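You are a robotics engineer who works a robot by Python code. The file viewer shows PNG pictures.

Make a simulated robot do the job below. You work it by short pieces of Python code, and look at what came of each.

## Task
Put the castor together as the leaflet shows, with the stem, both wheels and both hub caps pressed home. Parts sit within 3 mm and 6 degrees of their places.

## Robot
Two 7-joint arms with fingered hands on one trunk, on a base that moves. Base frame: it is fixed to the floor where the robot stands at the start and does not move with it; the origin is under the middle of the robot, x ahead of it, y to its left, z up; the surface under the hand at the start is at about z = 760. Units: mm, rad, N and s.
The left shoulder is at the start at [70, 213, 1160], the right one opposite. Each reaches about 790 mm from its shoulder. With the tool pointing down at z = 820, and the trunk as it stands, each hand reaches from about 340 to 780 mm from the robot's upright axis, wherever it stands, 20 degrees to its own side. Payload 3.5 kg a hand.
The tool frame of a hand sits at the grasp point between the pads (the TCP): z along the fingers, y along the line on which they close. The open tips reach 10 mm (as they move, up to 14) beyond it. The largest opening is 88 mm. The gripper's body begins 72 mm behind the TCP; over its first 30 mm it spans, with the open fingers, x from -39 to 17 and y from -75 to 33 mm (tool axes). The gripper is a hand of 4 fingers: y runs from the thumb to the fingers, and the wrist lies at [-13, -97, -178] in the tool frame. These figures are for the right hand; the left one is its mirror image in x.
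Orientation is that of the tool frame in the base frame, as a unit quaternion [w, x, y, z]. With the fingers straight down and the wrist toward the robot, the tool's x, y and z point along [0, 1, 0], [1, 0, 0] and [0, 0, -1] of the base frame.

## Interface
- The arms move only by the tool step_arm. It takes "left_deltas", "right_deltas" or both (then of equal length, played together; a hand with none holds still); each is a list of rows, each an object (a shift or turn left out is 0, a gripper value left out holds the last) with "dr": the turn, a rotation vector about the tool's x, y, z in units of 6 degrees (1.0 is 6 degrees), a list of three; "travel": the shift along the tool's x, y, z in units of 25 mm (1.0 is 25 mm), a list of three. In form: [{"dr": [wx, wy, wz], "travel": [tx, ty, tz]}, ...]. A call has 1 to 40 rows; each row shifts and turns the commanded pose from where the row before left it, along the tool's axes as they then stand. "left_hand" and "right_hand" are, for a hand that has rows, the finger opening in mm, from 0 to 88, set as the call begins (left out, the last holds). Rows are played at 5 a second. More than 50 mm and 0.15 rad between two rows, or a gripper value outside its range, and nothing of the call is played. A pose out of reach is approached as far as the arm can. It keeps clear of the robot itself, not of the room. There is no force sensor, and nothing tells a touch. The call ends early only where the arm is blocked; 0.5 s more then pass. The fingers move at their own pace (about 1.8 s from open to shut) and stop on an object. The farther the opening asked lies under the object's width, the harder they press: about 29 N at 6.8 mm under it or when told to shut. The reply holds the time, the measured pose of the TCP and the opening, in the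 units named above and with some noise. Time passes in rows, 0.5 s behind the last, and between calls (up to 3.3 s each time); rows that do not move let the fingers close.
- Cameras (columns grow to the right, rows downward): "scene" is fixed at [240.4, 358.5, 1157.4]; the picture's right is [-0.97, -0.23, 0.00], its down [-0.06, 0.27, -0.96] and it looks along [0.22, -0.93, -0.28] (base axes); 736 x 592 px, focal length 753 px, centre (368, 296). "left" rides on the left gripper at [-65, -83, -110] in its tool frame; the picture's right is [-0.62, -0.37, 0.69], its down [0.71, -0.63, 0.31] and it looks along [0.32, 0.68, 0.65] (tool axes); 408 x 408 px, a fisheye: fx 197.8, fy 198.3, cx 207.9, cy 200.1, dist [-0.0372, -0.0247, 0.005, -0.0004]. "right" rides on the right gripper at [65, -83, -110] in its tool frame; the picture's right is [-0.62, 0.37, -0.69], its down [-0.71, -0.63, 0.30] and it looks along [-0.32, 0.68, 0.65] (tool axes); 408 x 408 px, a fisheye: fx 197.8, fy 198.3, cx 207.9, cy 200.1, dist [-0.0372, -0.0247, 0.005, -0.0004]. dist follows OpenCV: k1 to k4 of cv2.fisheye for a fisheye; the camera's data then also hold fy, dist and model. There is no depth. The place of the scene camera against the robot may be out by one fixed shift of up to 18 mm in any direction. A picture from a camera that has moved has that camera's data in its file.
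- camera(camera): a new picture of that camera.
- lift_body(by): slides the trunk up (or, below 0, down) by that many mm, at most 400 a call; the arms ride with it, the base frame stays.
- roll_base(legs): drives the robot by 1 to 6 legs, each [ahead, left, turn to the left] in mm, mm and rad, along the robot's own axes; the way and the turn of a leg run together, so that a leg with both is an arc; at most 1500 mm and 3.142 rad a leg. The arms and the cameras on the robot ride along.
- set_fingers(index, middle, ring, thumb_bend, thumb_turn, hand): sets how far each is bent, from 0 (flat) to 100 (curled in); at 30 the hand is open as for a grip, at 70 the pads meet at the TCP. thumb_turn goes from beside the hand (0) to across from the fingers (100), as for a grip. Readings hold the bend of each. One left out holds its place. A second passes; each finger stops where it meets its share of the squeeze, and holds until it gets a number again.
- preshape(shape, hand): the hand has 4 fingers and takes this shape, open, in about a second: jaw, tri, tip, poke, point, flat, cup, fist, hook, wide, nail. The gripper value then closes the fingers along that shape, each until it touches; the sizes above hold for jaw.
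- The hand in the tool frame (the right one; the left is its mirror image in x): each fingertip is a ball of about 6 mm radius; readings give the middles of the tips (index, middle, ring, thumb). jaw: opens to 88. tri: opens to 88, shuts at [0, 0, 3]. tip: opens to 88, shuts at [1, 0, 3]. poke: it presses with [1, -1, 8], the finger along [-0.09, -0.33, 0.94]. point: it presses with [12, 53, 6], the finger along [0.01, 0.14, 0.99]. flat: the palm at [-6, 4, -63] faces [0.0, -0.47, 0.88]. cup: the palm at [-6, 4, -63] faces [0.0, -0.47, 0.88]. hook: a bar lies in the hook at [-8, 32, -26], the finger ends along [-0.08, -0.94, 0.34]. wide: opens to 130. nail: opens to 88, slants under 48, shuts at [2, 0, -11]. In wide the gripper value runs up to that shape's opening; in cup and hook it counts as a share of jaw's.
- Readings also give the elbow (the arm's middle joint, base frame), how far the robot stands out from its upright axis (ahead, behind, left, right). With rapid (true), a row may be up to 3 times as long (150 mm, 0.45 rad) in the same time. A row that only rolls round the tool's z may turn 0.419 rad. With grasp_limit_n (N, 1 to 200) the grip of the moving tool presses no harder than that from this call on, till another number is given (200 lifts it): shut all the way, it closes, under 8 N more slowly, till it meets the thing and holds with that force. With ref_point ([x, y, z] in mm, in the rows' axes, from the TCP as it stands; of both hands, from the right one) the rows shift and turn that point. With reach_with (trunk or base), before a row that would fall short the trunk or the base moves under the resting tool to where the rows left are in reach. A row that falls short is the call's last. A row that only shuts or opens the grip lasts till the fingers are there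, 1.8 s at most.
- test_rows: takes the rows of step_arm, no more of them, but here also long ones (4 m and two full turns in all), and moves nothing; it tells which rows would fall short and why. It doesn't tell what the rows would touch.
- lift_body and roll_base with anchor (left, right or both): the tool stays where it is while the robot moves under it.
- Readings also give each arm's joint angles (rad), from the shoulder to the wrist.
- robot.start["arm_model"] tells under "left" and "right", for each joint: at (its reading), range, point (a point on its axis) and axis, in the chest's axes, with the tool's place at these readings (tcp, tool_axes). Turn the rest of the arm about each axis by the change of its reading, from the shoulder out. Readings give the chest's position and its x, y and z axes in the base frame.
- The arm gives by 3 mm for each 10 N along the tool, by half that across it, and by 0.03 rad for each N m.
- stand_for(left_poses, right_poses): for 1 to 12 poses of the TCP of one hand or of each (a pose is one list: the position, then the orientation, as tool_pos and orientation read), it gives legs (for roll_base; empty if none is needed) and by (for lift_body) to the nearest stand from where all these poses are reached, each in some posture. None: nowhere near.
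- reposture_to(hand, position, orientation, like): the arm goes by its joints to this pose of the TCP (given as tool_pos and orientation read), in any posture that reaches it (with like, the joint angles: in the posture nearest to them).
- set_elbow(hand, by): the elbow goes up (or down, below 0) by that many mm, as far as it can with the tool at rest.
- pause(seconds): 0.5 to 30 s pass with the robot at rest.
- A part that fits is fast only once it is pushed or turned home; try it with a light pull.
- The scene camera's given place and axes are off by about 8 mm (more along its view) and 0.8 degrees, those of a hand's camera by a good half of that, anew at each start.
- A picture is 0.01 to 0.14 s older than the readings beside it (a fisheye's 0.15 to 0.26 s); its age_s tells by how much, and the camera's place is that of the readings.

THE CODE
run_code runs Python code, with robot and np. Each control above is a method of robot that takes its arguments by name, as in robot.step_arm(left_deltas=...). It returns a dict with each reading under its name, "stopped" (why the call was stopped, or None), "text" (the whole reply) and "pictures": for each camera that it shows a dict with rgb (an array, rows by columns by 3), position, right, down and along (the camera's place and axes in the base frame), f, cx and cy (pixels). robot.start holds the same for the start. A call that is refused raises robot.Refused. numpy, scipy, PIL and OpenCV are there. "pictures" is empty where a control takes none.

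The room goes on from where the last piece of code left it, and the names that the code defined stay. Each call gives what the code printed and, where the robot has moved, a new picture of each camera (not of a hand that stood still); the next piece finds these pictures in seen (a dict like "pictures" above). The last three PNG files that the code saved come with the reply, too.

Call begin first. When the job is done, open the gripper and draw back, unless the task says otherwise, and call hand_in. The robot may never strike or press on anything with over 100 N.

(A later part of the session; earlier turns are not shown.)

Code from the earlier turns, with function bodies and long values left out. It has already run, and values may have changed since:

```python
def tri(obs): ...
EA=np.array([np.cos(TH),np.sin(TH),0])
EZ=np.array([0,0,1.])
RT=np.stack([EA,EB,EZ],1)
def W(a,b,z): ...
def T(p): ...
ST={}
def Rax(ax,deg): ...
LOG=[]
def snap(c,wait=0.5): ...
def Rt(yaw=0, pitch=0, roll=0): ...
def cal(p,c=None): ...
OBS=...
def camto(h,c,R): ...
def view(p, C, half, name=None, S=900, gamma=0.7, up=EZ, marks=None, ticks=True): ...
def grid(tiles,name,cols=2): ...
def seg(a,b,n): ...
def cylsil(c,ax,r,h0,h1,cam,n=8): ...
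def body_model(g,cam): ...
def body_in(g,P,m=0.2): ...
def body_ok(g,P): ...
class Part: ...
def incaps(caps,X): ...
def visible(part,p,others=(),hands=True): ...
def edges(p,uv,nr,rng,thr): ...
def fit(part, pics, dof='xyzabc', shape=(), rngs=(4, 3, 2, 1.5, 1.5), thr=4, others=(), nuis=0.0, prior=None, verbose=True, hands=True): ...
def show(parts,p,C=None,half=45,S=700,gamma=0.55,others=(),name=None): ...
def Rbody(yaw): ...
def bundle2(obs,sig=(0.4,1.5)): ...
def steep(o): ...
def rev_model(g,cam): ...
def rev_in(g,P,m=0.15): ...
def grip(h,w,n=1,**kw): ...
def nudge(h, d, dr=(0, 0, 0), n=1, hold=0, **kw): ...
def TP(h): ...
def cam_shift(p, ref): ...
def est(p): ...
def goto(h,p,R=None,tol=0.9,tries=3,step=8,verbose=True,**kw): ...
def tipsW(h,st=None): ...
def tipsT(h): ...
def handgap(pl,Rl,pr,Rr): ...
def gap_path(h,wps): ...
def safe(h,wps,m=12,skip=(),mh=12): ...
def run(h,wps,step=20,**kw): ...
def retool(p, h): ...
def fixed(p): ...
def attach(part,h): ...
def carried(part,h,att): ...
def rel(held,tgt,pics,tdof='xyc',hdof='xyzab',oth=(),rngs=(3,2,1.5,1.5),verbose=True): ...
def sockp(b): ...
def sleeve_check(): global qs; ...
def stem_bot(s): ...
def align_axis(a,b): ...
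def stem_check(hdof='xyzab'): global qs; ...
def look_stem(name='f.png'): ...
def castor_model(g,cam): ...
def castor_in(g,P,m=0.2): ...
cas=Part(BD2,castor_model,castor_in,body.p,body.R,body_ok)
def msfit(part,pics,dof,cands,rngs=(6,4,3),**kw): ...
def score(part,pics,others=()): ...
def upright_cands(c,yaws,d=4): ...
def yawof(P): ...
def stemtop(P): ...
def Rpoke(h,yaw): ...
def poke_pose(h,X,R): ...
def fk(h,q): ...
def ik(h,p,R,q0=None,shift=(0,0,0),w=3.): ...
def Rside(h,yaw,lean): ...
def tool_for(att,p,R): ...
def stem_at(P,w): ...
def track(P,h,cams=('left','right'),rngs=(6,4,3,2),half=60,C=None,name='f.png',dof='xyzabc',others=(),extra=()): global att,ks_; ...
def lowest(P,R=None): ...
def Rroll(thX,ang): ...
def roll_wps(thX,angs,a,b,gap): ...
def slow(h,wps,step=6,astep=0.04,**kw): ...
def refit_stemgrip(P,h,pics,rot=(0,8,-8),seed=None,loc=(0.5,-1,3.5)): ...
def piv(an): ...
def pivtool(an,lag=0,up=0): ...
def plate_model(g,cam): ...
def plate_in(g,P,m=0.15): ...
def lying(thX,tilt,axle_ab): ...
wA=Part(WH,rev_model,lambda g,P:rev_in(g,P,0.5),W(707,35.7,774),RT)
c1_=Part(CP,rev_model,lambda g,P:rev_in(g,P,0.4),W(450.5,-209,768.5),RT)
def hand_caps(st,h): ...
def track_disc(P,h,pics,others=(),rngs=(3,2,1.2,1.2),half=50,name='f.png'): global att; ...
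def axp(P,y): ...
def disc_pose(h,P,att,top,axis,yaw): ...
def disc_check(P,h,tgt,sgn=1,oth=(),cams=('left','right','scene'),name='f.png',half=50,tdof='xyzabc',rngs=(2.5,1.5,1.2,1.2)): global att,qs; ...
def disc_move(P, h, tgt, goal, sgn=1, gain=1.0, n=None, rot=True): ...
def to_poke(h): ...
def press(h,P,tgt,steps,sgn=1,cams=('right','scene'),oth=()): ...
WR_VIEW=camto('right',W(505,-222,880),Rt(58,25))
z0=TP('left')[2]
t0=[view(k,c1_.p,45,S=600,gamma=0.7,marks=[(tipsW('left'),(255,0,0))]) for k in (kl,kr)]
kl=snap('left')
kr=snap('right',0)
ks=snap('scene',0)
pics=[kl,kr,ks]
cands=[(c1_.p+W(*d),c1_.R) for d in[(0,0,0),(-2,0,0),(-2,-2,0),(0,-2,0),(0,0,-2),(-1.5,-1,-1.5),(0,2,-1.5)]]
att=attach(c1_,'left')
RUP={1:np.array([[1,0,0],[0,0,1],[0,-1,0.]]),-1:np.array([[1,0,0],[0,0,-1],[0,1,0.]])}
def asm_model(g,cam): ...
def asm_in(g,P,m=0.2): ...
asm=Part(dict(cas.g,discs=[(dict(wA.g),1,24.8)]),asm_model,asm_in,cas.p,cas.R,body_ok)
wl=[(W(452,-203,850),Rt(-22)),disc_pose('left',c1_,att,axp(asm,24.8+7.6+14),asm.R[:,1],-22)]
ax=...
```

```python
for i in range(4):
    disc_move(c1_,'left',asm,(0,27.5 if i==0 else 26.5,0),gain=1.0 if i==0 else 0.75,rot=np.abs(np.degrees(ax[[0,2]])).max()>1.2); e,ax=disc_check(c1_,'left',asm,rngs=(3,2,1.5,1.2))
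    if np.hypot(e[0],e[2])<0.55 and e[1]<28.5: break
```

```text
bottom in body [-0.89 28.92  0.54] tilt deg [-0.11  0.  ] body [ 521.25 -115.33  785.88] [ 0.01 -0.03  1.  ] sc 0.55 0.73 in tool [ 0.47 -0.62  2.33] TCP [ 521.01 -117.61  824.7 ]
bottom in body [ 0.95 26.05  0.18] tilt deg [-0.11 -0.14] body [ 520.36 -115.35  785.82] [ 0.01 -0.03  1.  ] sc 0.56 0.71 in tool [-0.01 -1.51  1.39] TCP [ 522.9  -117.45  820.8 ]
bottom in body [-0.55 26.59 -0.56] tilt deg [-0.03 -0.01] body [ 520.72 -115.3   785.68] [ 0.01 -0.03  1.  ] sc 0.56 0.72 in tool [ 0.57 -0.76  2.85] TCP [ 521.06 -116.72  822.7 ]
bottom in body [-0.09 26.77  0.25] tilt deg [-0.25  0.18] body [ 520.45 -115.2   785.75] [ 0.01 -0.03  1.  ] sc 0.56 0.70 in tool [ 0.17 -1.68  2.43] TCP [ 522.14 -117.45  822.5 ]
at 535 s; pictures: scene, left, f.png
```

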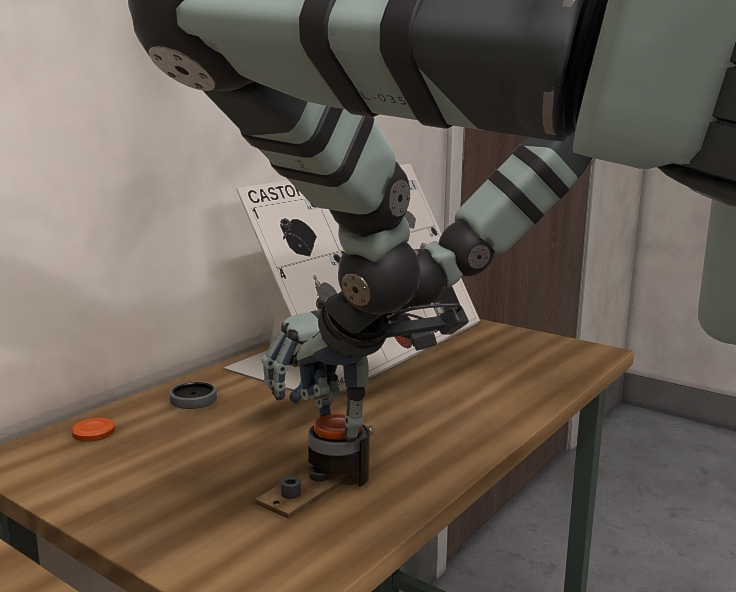

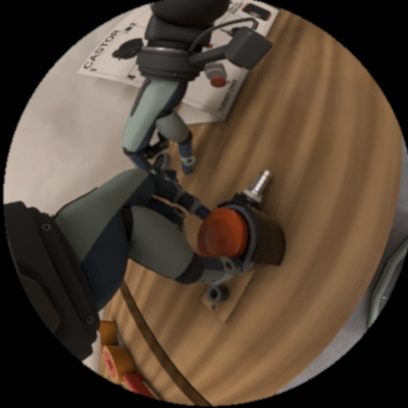

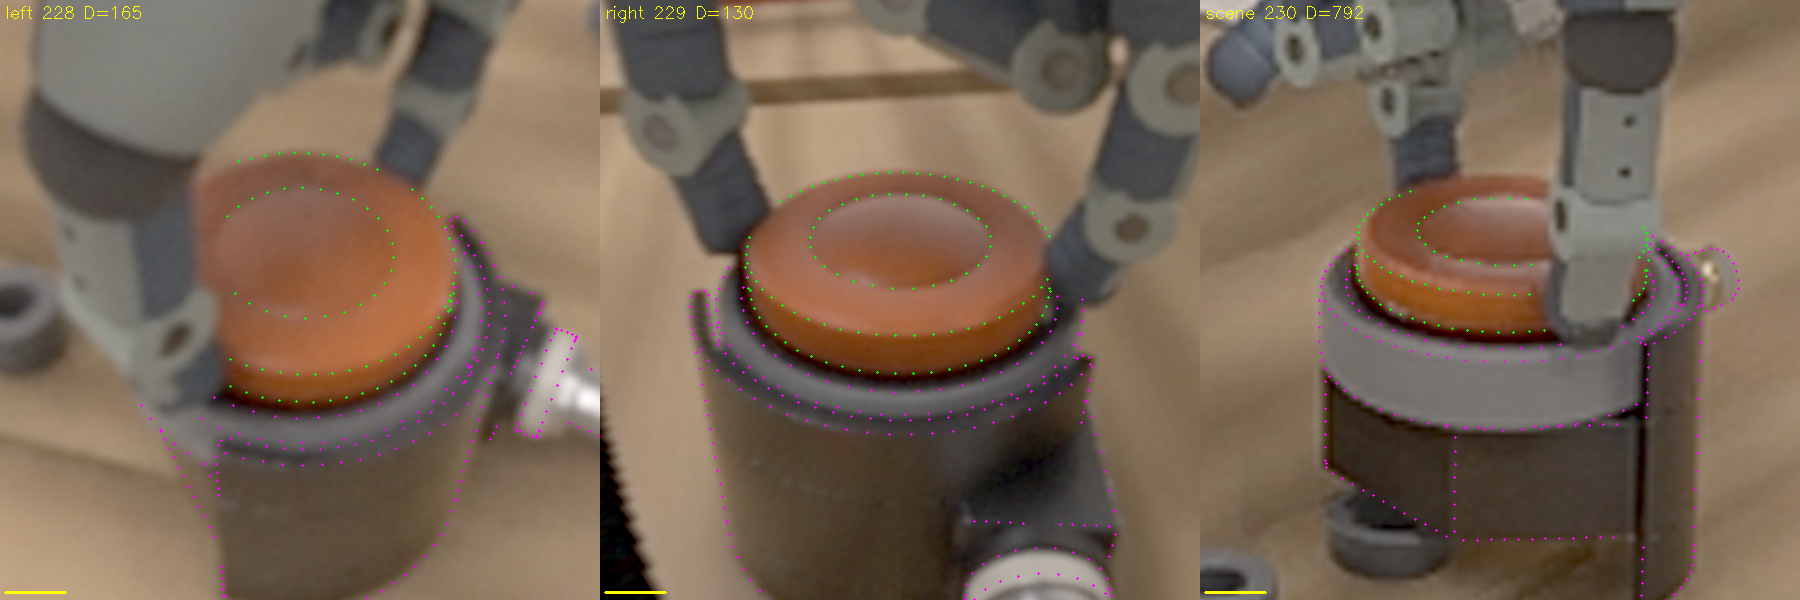

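```python
disc_move(c1_,'left',asm,(0,23.8,0),n=5,rot=False); e,ax=disc_check(c1_,'left',asm,rngs=(3,2,1.5,1.2),name='f0.png')
if np.hypot(e[0],e[2])<1.0 and e[1]<25.3:
    grip('left',58,n=5)
    nudge('left',(0,0,10),n=5); nudge('left',(-10,15,40),n=5)
    c1_.p=c1_.p-EZ*1.5
    e,ax=disc_check(c1_,None,asm,rngs=(5,3,2,1.5))
```

```text
bottom in body [ 0.93 24.97 -0.41] tilt deg [0.04 1.48] body [ 520.67 -115.33  786.  ] [ 0.   -0.03  1.  ] sc 0.57 0.65 in tool [ 0.57 -0.99  1.07] TCP [ 522.47 -117.2   819.6 ]
at 536 s; pictures: scene, f0.png
```

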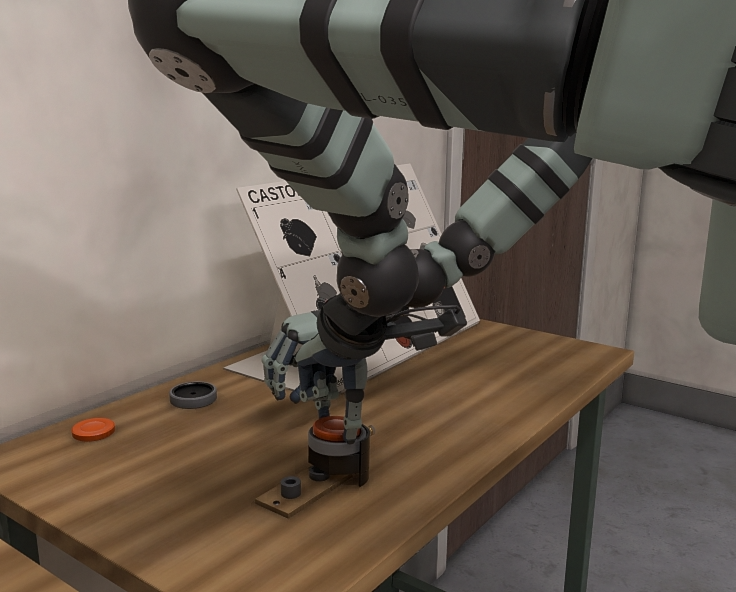

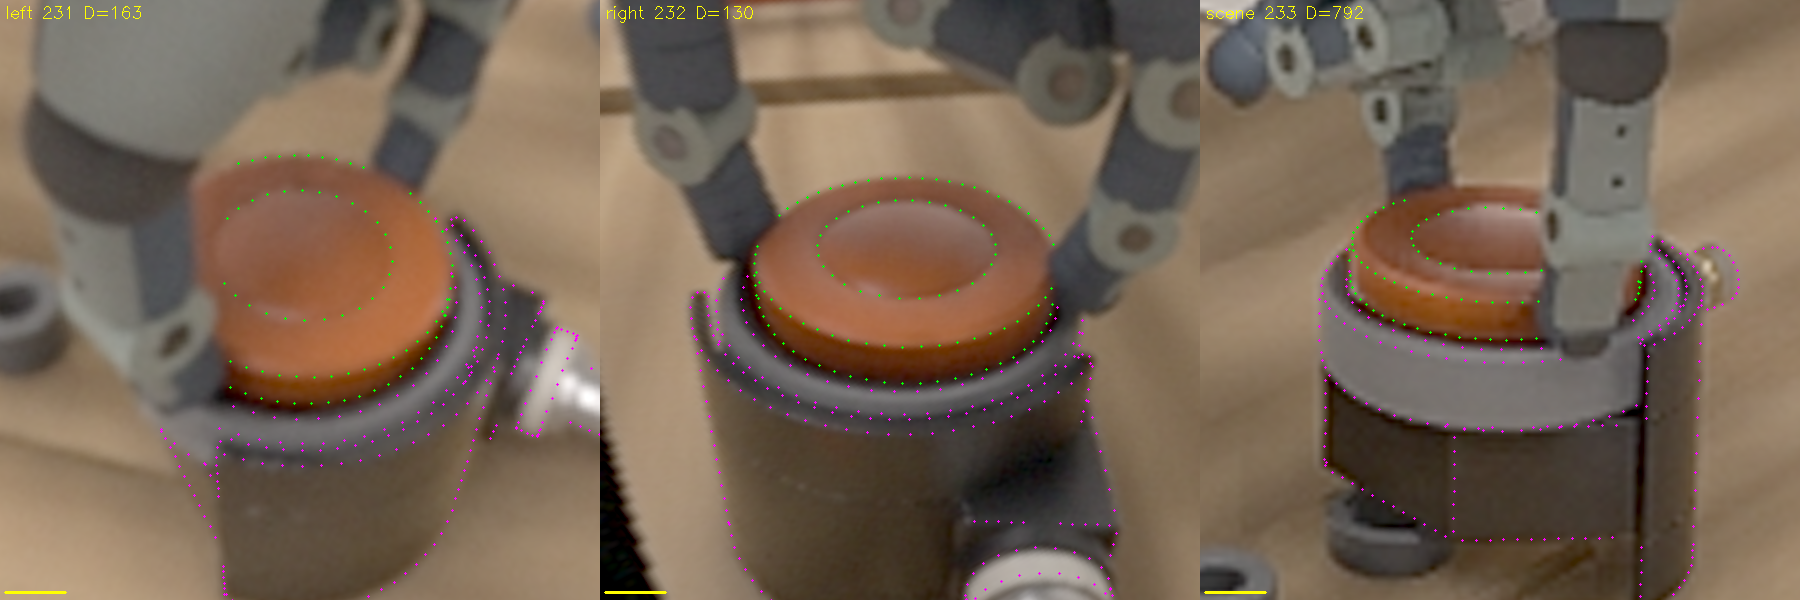

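```python
for i in range(4):
    disc_move(c1_,'left',asm,(0,24.0,0),gain=0.7,n=1,rot=False); e,ax=disc_check(c1_,'left',asm,rngs=(3,2,1.5,1.2),name='f0.png')
    if np.hypot(e[0],e[2])<0.6 and e[1]<25.2: break
if np.hypot(e[0],e[2])<0.8 and e[1]<25.4:
    grip('left',58,n=5)
    nudge('left',(0,0,10),n=5); nudge('left',(-10,15,40),n=5)
    c1_.p=c1_.p-EZ*1.5
    e,ax=disc_check(c1_,None,asm,rngs=(5,3,2,1.5))
```

```text
bottom in body [ 0.91 24.81 -0.42] tilt deg [-0.05  1.65] body [ 520.61 -115.2   786.04] [ 0.   -0.02  1.  ] sc 0.57 0.63 in tool [ 0.48 -0.99  0.98] TCP [ 522.4  -116.79  819.4 ]
bottom in body [ 0.81 24.86 -0.45] tilt deg [-0.07  1.79] body [ 520.65 -115.34  785.93] [ 0.   -0.03  1.  ] sc 0.57 0.63 in tool [ 0.57 -1.02  1.05] TCP [ 522.24 -117.19  819.4 ]
bottom in body [ 0.74 24.75 -0.47] tilt deg [0.07 1.46] body [ 520.09 -115.2   785.61] [-0.01 -0.03  1.  ] sc 0.58 0.62 in tool [ 0.21 -0.87  1.66] TCP [ 521.38 -116.69  819.6 ]
bottom in body [ 0.71 24.59 -0.45] tilt deg [-0.43  1.21] body [ 520.03 -115.19  785.59] [-0.01 -0.03  1.  ] sc 0.57 0.63 in tool [-0.02 -1.04  2.03] TCP [ 521.39 -116.47  819.8 ]
at 541 s; pictures: scene, f0.png
```

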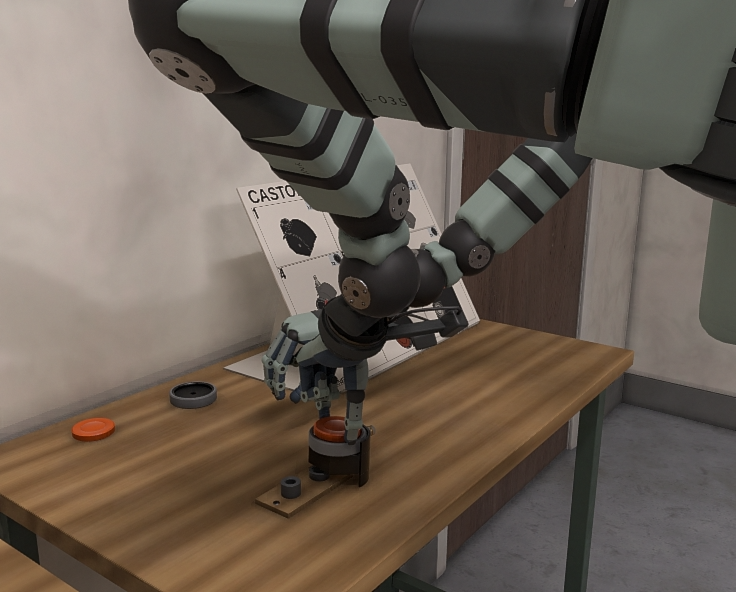

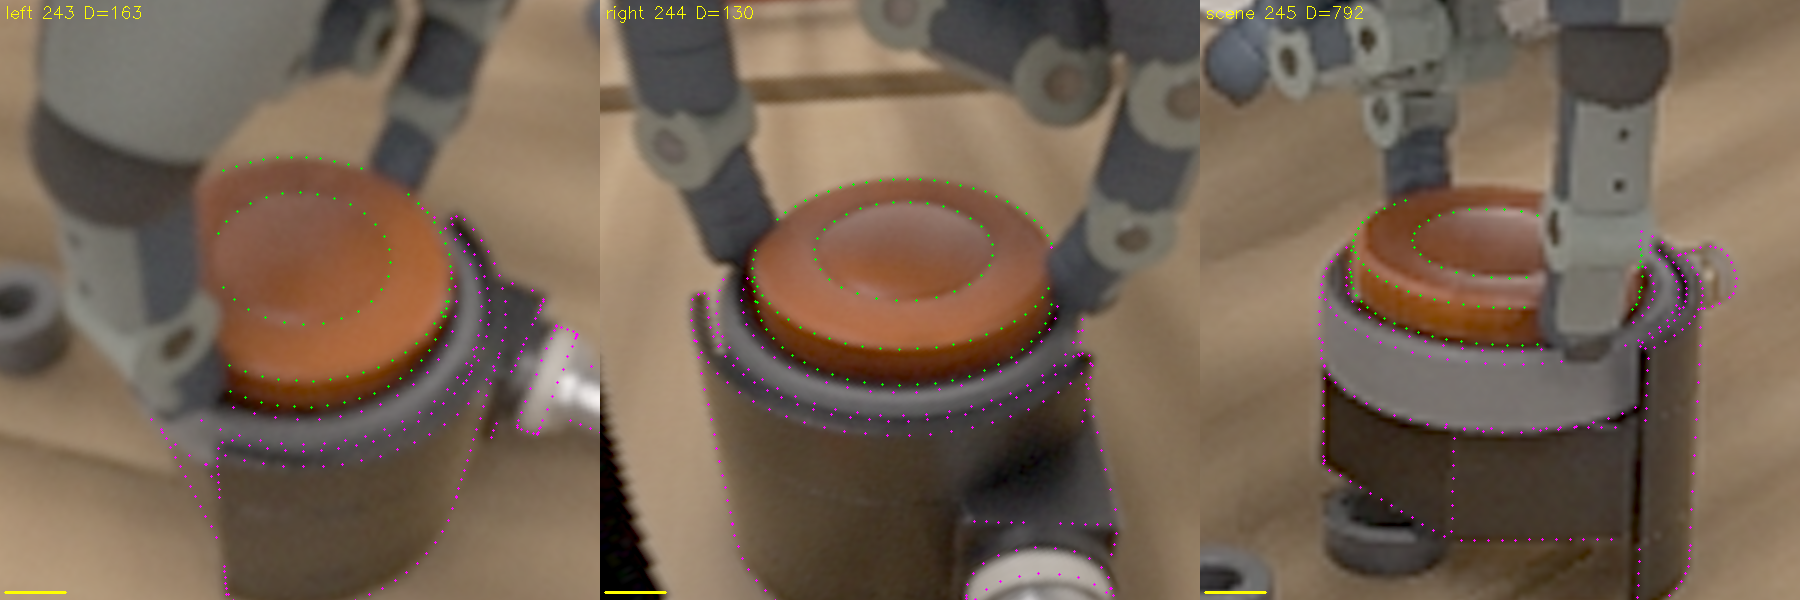

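```python
nudge('left',(0,0,2),n=2,hold=1); e,ax=disc_check(c1_,'left',asm,rngs=(3,2,1.5,1.2),name=None)
grip('left',58,n=5)
nudge('left',(0,0,10),n=5); nudge('left',(-10,15,40),n=5)
c1_.p=c1_.p-EZ*2
e,ax=disc_check(c1_,None,asm,rngs=(5,3,2,1.5))
```

```text
bottom in body [ 0.71 24.66 -0.38] tilt deg [-0.27  1.08] body [ 520.05 -115.26  785.64] [-0.01 -0.03  1.  ] sc 0.57 0.61 in tool [-0.15 -1.03  2.11] TCP [ 521.52 -116.52  820.  ]
left ask 58 width 60.9 tips [[-0.3, 36.4, 2.6], [7.5, -2.9, -40.2], [20.1, -5.9, -46.5], [0.3, -35.7, 2.6]] [43.0, 93.0, 95.0, 40.0, 100.0]
bottom in body [ 0.26 21.08 -0.06] tilt deg [-0.14  0.18] body [ 520.9  -115.63  785.42] [ 0.01 -0.03  1.  ] sc 0.55 0.71
at 547 s; pictures: scene, left, f.png
```

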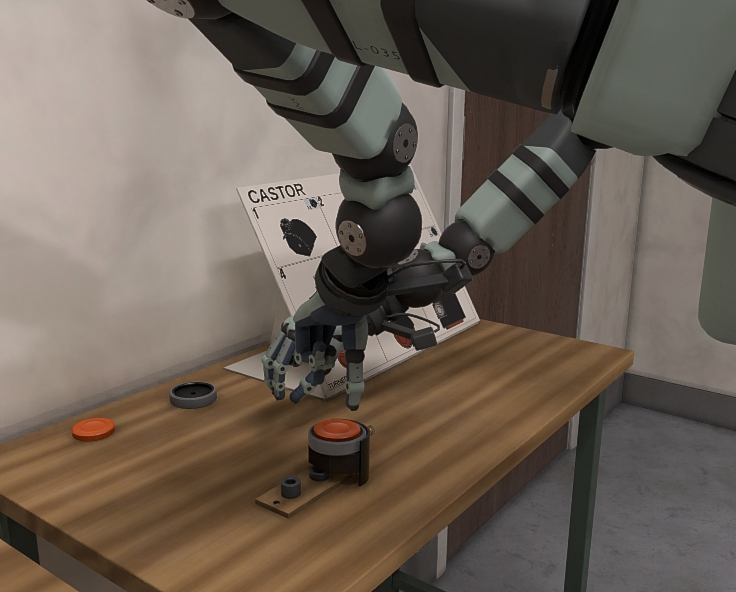

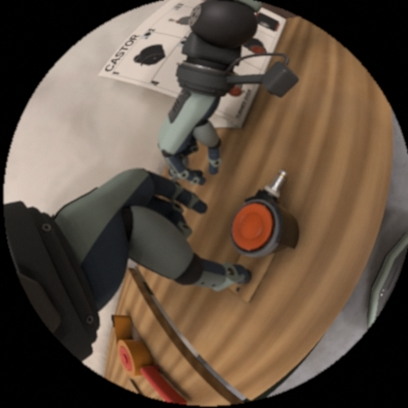

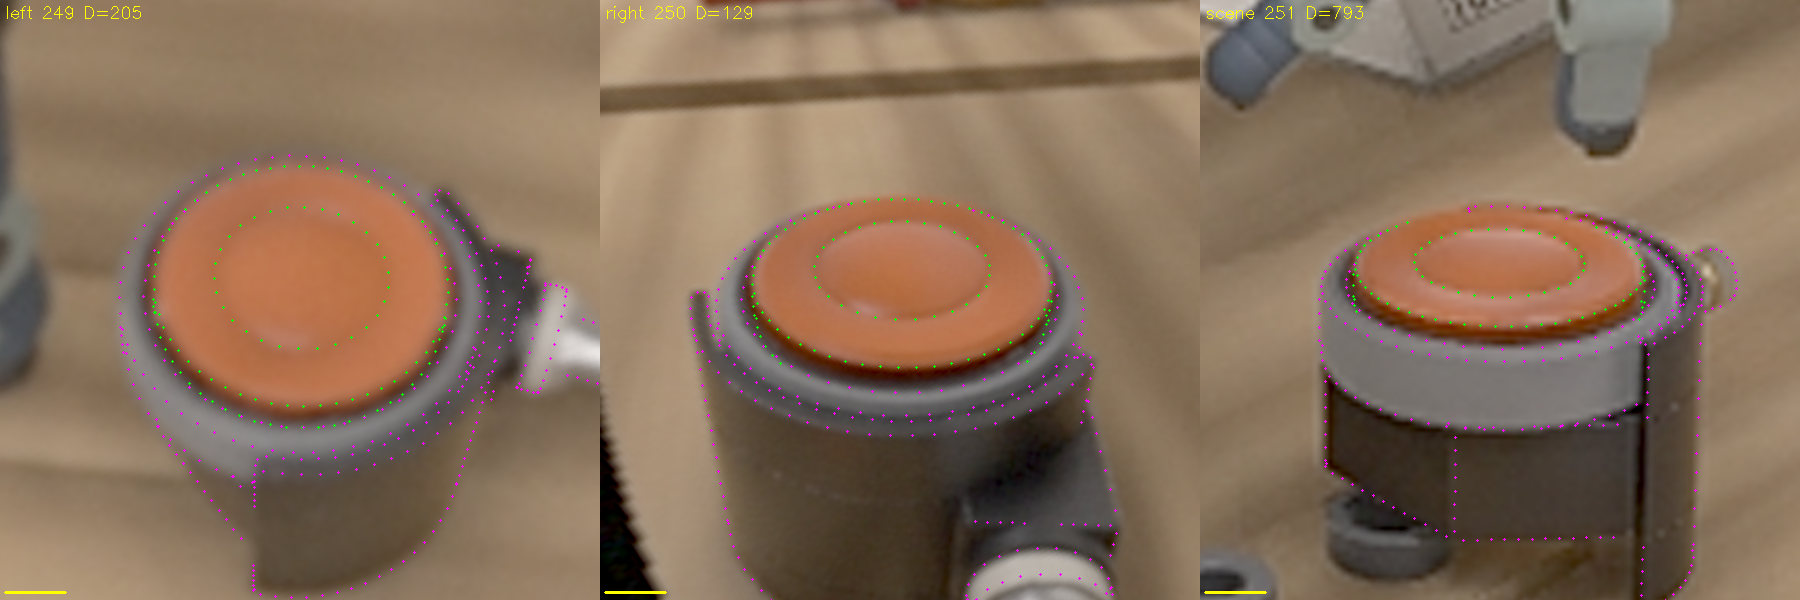

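```python
nudge('left',(-5,5,15),n=2)
to_poke('left')
Rp=Rpoke('left',-25); P1=asm.p+asm.R@np.array([0.5,29.0,3.5])
wps=[(poke_pose('left',P1+EZ*35,Rp),Rp)]
if safe('left',wps,m=5):
    run('left',wps,step=8); goto('left',poke_pose('left',P1+EZ*9,Rp),Rp,step=5); print(asm.R.T@(tipsW('left')[0]-asm.p))
    cmd=press('left',c1_,asm,[7,4,4,3])
```

```text
left ask 0 width 0.0 tips [[-3.2, -2.4, 0.9], [7.6, -2.6, -38.7], [21.1, -7.1, -47.1], [-5.3, -2.4, -33.1]] [72.0, 93.0, 95.0, 100.0, 100.0]
OK [array([ 524.31, -118.02,  850.63])] [(29.3, 'body', 0)] [(38.2, 4, 5)] every row is in reach
left at T [ 523.16 -116.79  849.9 ] err [ 1.15 -1.23  0.73] [-0.15  0.04  0.02] w 0.0 j [1.714, 0.45, 0.794, 2.063, 0.007, 0.897, -0.995] elbow [ 383.07  193.83 1178.4 ]
left at T [ 524.5  -118.39  824.8 ] err [-0.19  0.37 -0.17] [0.41 0.11 0.09] w 0.0 j [1.655, 0.414, 0.731, 2.004, -0.138, 0.897, -1.079]
[ 0.62 38.18  3.54]
cmd 7 moved 2.3 give 4.7 [-2.1, 0.3, 3.2] | bottom in body [ 0.32 20.92 -0.13] tilt deg [0.35 0.45] body [ 521.39 -115.29  785.38] [ 0.03 -0.02  1.  ] sc 0.45 0.50 
cmd 11 moved 2.0 give 9.0 [-2.2, 0.8, 2.8] | bottom in body [ 0.76 20.86 -0.05] tilt deg [-0.57  1.38] body [ 521.35 -116.03  786.15] [ 0.02 -0.02  1.  ] sc 0.45 0.47 
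cmd 15 moved 2.1 give 12.9 [-3.0, -3.8, 1.2] | bottom in body [ 0.07 21.15 -0.22] tilt deg [0.21 0.56] body [ 523.31 -117.1   786.25] [-0.04 -0.    1.  ] sc 0.51 0.71 
cmd 18 moved 1.2 give 16.8 [-2.7, -3.3, 0.9] | bottom in body [ 0.5  20.73  0.16] tilt deg [0.88 1.17] body [ 523.44 -117.25  786.3 ] [-0.04 -0.    1.  ] sc 0.50 0.68
at 567 s; pictures: scene, left, f.png
```

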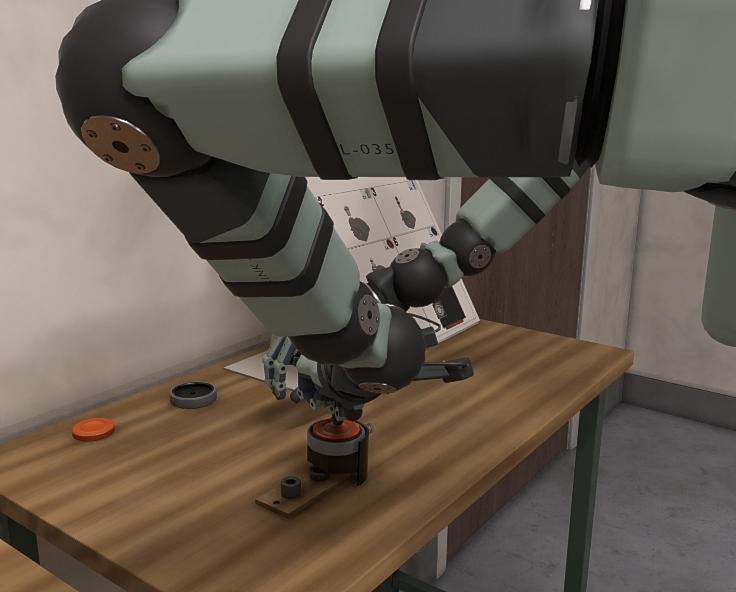

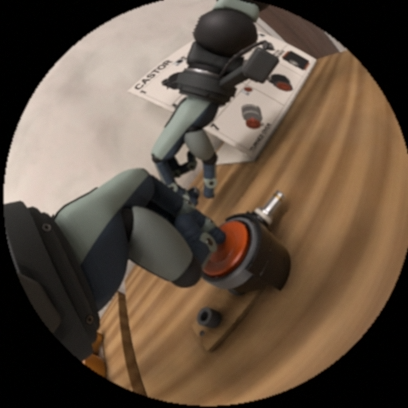

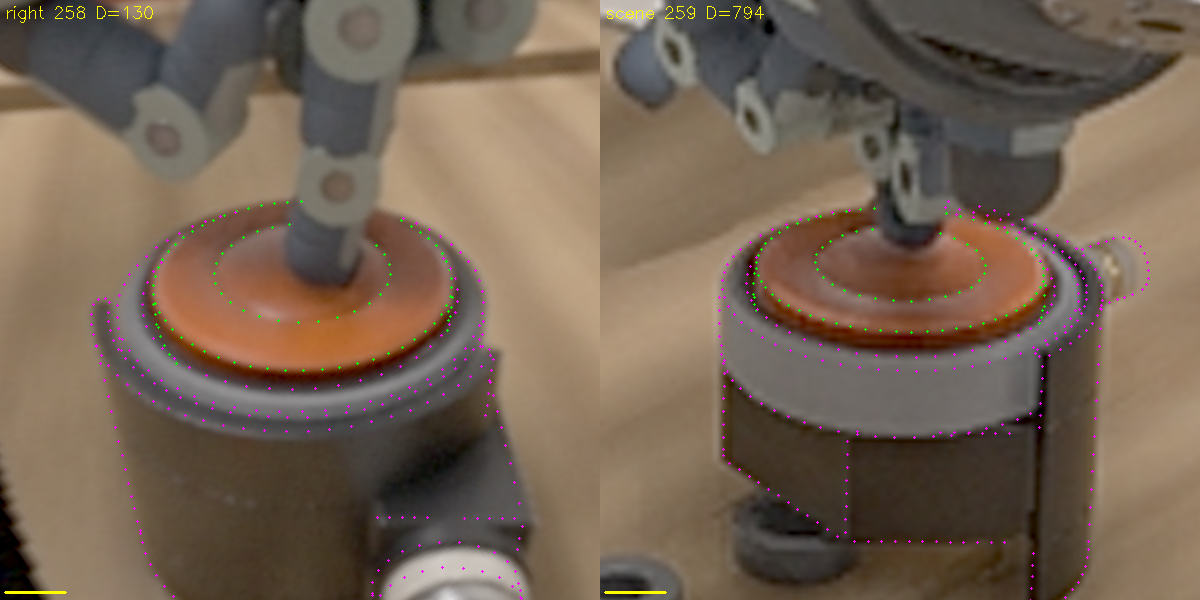

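```python
nudge('left',(0,0,20),n=14); nudge('left',(-10,15,45),n=5)
e,ax=disc_check(c1_,None,asm)
print(T(asm.R[:,0]),'lower tip',T(axp(asm,-20.3)))
```

```text
bottom in body [ 0.29 20.64  0.45] tilt deg [0.16 0.3 ] body [ 524.21 -116.6   786.31] [-0.   -0.02  1.  ] sc 0.48 0.58 
[ 0.97 -0.23 -0.  ] lower tip [ 524.3  -116.21  766.01]
at 572 s; pictures: scene, left, f.png
```

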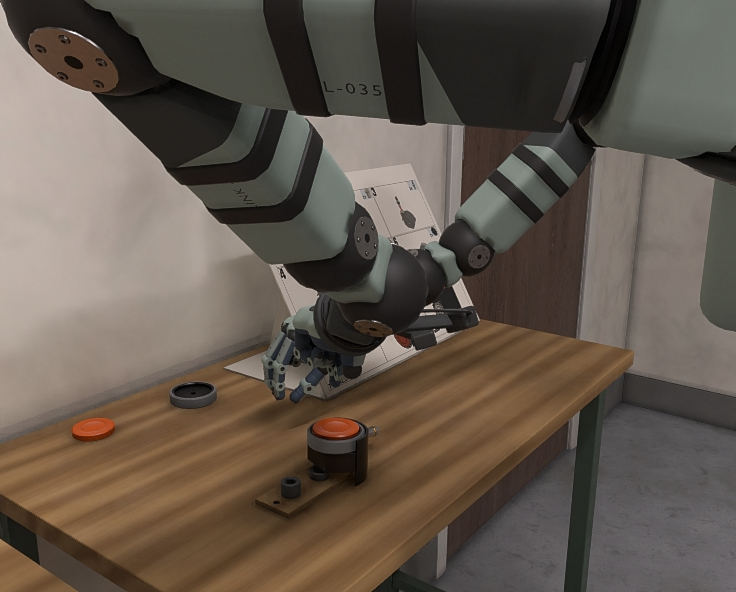

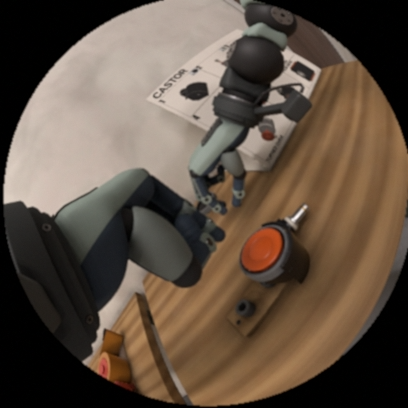

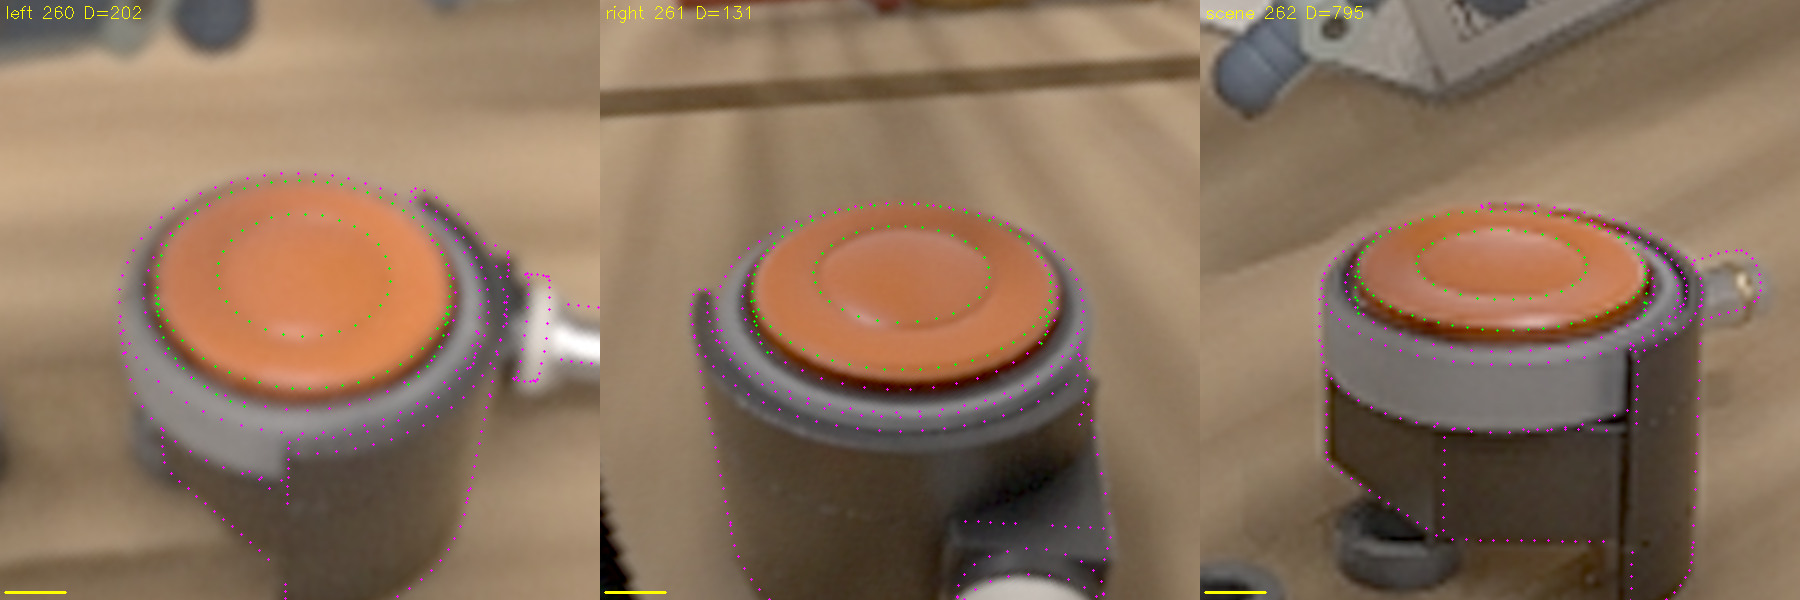

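```python
capg=dict(c1_.g)
asm.g['discs']=[(dict(wA.g),1,24.8),(capg,1,28.7)]
pics=[LOG[260],LOG[261],LOG[262]]
msfit(asm,pics,'xyzabc',[(asm.p+W(*d),Rax(EA,t)@asm.R) for d in[(0,0,0),(0,-2,0),(1,-2,-1)] for t in(0,2)],rngs=(5,4,3,2)); fit(asm,pics,nuis=1,rngs=(2,1.5)); print(T(asm.R[:,0]),T(asm.R[:,1]))
grid([show(asm,fixed(k),half=55,S=600) for k in pics],'f.png',3)
qR=[1.1,0.3,-1.0,1.4,0.7,0,0.4]
for pos in[(540,-215,858),(520,-190,870)]:
  for yaw in(-10,0,10):
    print(pos,yaw,'R',ik('right',W(*pos),Rside('right',yaw,90),ST['right_joint angles']),'\n    L',ik('left',W(pos[0],pos[1]+24,pos[2]-8),Rside('left',yaw,90)))
print(ik('right',W(500,-200,795),Rt(-20)))
print('table2',tri([(cal(LOG[4]),260/1.2,(602-490)/1.2),(cal(LOG[6]),(1188-979)/1.2,(662-490)/1.2),(cal(LOG[5]),(679-490)/1.2,(555-490)/1.2)]))
```

```text
best score 0.55
fit T [ 524.31 -118.34  785.92] moved [-0.46 -0.87  0.53] turn [-0.31 -0.18 -0.13] sd [0.36 0.35 0.34 0.1  0.12 0.13] n 1112 med|r| 0.29 {}
[ 0.96 -0.27 -0.01] [ 0.   -0.03  1.  ]
(540, -215, 858) -10 R {'err': 0.0, 'q': array([ 0.77,  0.85,  1.36,  1.59, -0.77, -0.15, -0.52]), 'margin': 0.69, 'elbow': array([ 264.72, -542.37, 1010.73])} 
    L {'err': 0.0, 'q': array([ 0.94,  0.44,  1.24,  1.27, -0.63, -0.3 , -0.39]), 'margin': 0.84, 'elbow': array([329.57, 186.28, 996.98])}
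(540, -215, 858) 0 R {'err': 0.0, 'q': array([ 0.87,  0.83,  1.3 ,  1.48, -0.72, -0.35, -0.41]), 'margin': 0.75, 'elbow': array([ 279.67, -539.28, 1021.96])} 
    L {'err': 0.0, 'q': array([ 0.87,  0.46,  1.28,  1.39, -0.68, -0.09, -0.5 ]), 'margin': 0.78, 'elbow': array([316.22, 192.34, 984.72])}
(540, -215, 858) 10 R {'err': 0.0, 'q': array([ 0.92,  0.79,  1.28,  1.33, -0.68, -0.57, -0.31]), 'margin': 0.79, 'elbow': array([ 294.33, -528.97, 1025.58])} 
    L {'err': 0.0, 'q': array([ 0.77,  0.45,  1.37,  1.47, -0.75,  0.08, -0.65]), 'margin': 0.71, 'elbow': array([298.  , 188.8 , 964.44])}
(520, -190, 870) -10 R {'err': 0.0, 'q': array([ 0.76,  0.85,  1.36,  1.72, -0.77, -0.06, -0.61]), 'margin': 0.69, 'elbow': array([ 262.81, -542.76, 1009.45])} 
    L {'err': 0.0, 'q': array([ 0.96,  0.56,  1.21,  1.43, -0.64, -0.28, -0.43]), 'margin': 0.83, 'elbow': array([ 320.94,  219.1 , 1009.28])}
(520, -190, 870) 0 R {'err': 0.0, 'q': array([ 0.88,  0.84,  1.27,  1.62, -0.71, -0.25, -0.49]), 'margin': 0.76, 'elbow': array([ 279.29, -542.37, 1025.73])} 
    L {'err': 0.0, 'q': array([ 0.88,  0.58,  1.27,  1.55, -0.69, -0.08, -0.55]), 'margin': 0.78, 'elbow': array([305.39, 223.93, 994.48])}
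(520, -190, 870) 10 R {'err': 0.0, 'q': array([ 0.96,  0.81,  1.23,  1.49, -0.66, -0.46, -0.39]), 'margin': 0.81, 'elbow': array([ 294.75, -534.9 , 1034.15])} 
    L {'err': 0.0, 'q': array([ 0.75,  0.57,  1.37,  1.62, -0.76,  0.09, -0.71]), 'margin': 0.7, 'elbow': array([285.25, 219.75, 971.47])}
{'err': 0.1, 'q': array([ 1.78, -0.08,  0.73,  1.84,  1.1 ,  0.51,  0.72]), 'margin': 0.32, 'elbow': array([ 405.71, -295.13, 1209.82])}
table2 (array([ 875.96, -185.66,  749.03]), [1.1, 1.0, 0.5])
at 572 s; pictures: f.png
```

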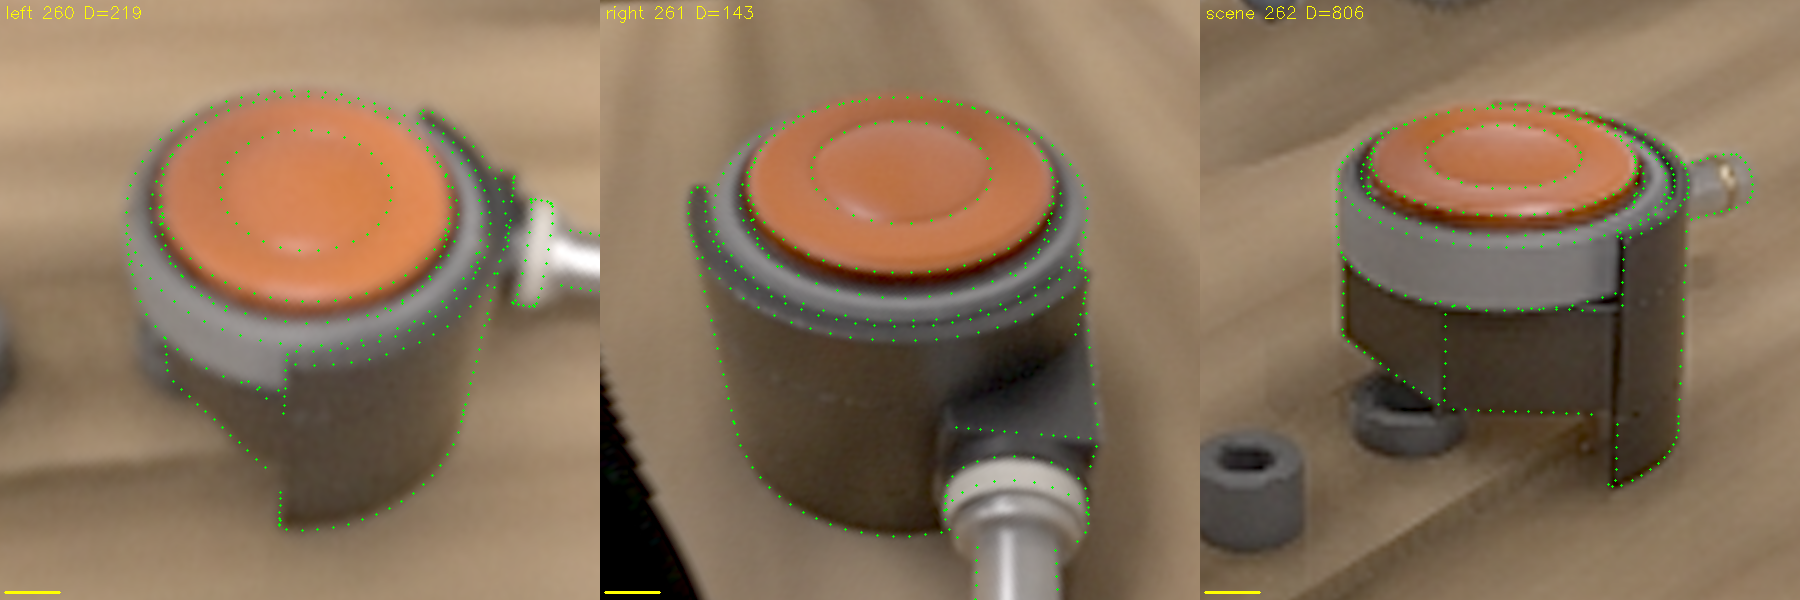

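```python
import inspect
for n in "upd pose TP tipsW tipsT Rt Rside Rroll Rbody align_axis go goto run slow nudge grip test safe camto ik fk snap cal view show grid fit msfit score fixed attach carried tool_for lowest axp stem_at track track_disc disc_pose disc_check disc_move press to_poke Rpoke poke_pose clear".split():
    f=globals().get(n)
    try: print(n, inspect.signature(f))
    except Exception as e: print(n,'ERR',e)
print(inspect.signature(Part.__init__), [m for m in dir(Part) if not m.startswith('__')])
print(OBS)
print(TP('left'),TP('right'))
print(asm.g)
print(ST.keys())
```

```text
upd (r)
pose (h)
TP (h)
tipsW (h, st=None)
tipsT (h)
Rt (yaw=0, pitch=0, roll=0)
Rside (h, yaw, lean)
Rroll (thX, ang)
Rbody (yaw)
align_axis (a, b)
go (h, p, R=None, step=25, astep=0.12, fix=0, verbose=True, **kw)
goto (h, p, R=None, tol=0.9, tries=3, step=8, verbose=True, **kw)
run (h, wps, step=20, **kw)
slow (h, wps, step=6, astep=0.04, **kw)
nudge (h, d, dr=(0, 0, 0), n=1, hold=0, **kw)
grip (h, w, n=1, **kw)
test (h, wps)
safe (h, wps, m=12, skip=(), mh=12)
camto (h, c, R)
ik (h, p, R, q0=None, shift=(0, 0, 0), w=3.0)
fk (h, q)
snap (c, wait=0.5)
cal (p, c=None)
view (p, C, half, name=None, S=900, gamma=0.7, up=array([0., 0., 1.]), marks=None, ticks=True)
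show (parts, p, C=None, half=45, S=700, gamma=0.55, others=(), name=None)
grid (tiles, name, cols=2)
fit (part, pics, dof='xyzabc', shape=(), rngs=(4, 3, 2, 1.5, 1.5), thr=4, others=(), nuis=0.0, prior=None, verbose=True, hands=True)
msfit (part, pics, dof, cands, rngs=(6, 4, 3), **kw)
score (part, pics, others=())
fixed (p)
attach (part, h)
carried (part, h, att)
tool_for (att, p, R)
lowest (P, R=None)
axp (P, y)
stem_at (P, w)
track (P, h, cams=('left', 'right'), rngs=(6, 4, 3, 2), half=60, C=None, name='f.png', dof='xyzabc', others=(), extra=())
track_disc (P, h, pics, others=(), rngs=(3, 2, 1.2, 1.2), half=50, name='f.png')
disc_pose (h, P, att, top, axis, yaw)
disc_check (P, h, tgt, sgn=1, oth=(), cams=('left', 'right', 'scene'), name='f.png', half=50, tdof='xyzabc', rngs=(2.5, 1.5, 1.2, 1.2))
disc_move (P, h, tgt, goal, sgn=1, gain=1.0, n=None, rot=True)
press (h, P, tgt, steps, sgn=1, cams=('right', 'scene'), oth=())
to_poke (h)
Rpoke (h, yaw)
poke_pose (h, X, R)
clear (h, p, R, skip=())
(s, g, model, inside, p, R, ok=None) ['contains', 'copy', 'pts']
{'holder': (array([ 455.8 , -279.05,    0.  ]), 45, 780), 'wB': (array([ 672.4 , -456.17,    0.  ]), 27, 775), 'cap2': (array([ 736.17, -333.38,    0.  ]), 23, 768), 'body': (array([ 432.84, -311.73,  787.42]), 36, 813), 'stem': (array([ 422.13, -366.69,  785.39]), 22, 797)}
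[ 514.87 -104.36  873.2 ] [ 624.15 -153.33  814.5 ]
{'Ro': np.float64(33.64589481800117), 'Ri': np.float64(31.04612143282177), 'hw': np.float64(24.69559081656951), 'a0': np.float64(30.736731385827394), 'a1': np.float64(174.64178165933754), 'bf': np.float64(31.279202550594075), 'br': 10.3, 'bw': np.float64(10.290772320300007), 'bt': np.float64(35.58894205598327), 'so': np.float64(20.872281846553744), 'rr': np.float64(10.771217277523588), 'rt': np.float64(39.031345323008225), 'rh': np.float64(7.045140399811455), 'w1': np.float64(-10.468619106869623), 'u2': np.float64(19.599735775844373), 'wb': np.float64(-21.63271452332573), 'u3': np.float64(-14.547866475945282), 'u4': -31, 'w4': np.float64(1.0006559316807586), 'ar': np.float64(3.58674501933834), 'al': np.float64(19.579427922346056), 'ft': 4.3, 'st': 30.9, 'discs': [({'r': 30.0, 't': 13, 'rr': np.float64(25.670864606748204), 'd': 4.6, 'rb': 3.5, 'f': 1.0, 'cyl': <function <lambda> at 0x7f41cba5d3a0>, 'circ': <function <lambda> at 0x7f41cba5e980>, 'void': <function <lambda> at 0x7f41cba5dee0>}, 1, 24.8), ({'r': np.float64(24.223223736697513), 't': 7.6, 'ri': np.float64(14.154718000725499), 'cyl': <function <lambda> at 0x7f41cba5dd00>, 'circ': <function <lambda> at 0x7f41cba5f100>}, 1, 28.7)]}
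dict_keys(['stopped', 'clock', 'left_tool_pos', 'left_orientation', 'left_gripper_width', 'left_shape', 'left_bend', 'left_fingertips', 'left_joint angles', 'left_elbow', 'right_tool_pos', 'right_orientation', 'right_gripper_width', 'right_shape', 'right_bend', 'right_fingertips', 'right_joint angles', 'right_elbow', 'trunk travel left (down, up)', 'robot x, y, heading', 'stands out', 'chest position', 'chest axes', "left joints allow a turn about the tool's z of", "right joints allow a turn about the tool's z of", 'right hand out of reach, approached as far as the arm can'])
at 572 s; pictures: none, as the robot has not moved
```

```python
np.set_printoptions(precision=2,suppress=True)
def RinT(R): return RT.T@R
print('RT',RT)
for nm,R in [('Rt0',Rt(0,0,0)),('Rt(-24)',Rt(-24)),('RsL0',Rside('left',-24,0)),('RsL45',Rside('left',-24,45)),('RsL90',Rside('left',-24,90)),('RsR90',Rside('right',-24,90)),('RsR0',Rside('right',-24,0)),('Rroll0',Rroll(-16,0)),('Rroll90',Rroll(-16,90)),('Rroll180',Rroll(-16,180)),('asm',asm.R)]:
    print(nm); print(RinT(R).T)
for k in ['left_joint angles','right_joint angles','left_elbow','right_elbow','trunk travel left (down, up)','robot x, y, heading','left_fingertips','right_fingertips','left_shape','right_shape']: print(k,ST[k])
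ps=snap('scene'); pl=snap('left'); pr=snap('right')
from PIL import Image
Image.fromarray(ps['rgb']).save('s.png')
Image.fromarray(np.hstack([pl['rgb'],pr['rgb']])).resize((1632,816)).save('h.png')
```

```text
RT [[ 0.92  0.4   0.  ]
 [-0.4   0.92  0.  ]
 [ 0.    0.    1.  ]]
Rt0
[[-0.  1.  0.]
 [ 1. -0.  0.]
 [ 0.  0. -1.]]
Rt(-24)
[[ 0.41  0.91  0.  ]
 [ 0.91 -0.41  0.  ]
 [ 0.    0.   -1.  ]]
RsL0
[[ 0.41  0.91  0.  ]
 [ 0.91 -0.41  0.  ]
 [ 0.    0.   -1.  ]]
RsL45
[[ 0.29  0.65 -0.71]
 [ 0.91 -0.41  0.  ]
 [-0.29 -0.65 -0.71]]
RsL90
[[-0.   -0.   -1.  ]
 [ 0.91 -0.41 -0.  ]
 [-0.41 -0.91  0.  ]]
RsR90
[[-0.   -0.    1.  ]
 [ 0.91 -0.41  0.  ]
 [ 0.41  0.91  0.  ]]
RsR0
[[ 0.41  0.91  0.  ]
 [ 0.91 -0.41  0.  ]
 [ 0.    0.   -1.  ]]
Rroll0
[[ 0.96 -0.28  0.  ]
 [ 0.28  0.96  0.  ]
 [ 0.    0.    1.  ]]
Rroll90
[[ 0.96 -0.28  0.  ]
 [-0.   -0.    1.  ]
 [-0.28 -0.96 -0.  ]]
Rroll180
[[ 0.96 -0.28  0.  ]
 [-0.28 -0.96 -0.  ]
 [ 0.    0.   -1.  ]]
asm
[[ 0.96 -0.27 -0.01]
 [ 0.   -0.03  1.  ]
 [-0.27 -0.96 -0.03]]
left_joint angles [1.756, 0.51, 0.771, 2.136, -0.017, 0.901, -1.025]
right_joint angles [1.527, 0.421, 0.702, 1.351, -0.403, -0.051, -1.454]
left_elbow [429.5, 46.6, 1197.9]
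right_elbow [184.5, -564.0, 1136.8]
trunk travel left (down, up) [-732.0, 108.0]
robot x, y, heading [-14.5, -134.4, -0.395]
left_fingertips [[-2.4, -1.6, 1.5], [7.6, -2.6, -38.7], [21.1, -7.1, -47.1], [-5.4, -3.0, -35.2]]
right_fingertips [[7.1, 9.9, 3.6], [-6.4, 9.9, 3.7], [-21.6, -6.5, -47.4], [-0.1, -10.8, 1.9]]
left_shape poke
right_shape tri
at 573 s; pictures: scene, s.png, h.png
```

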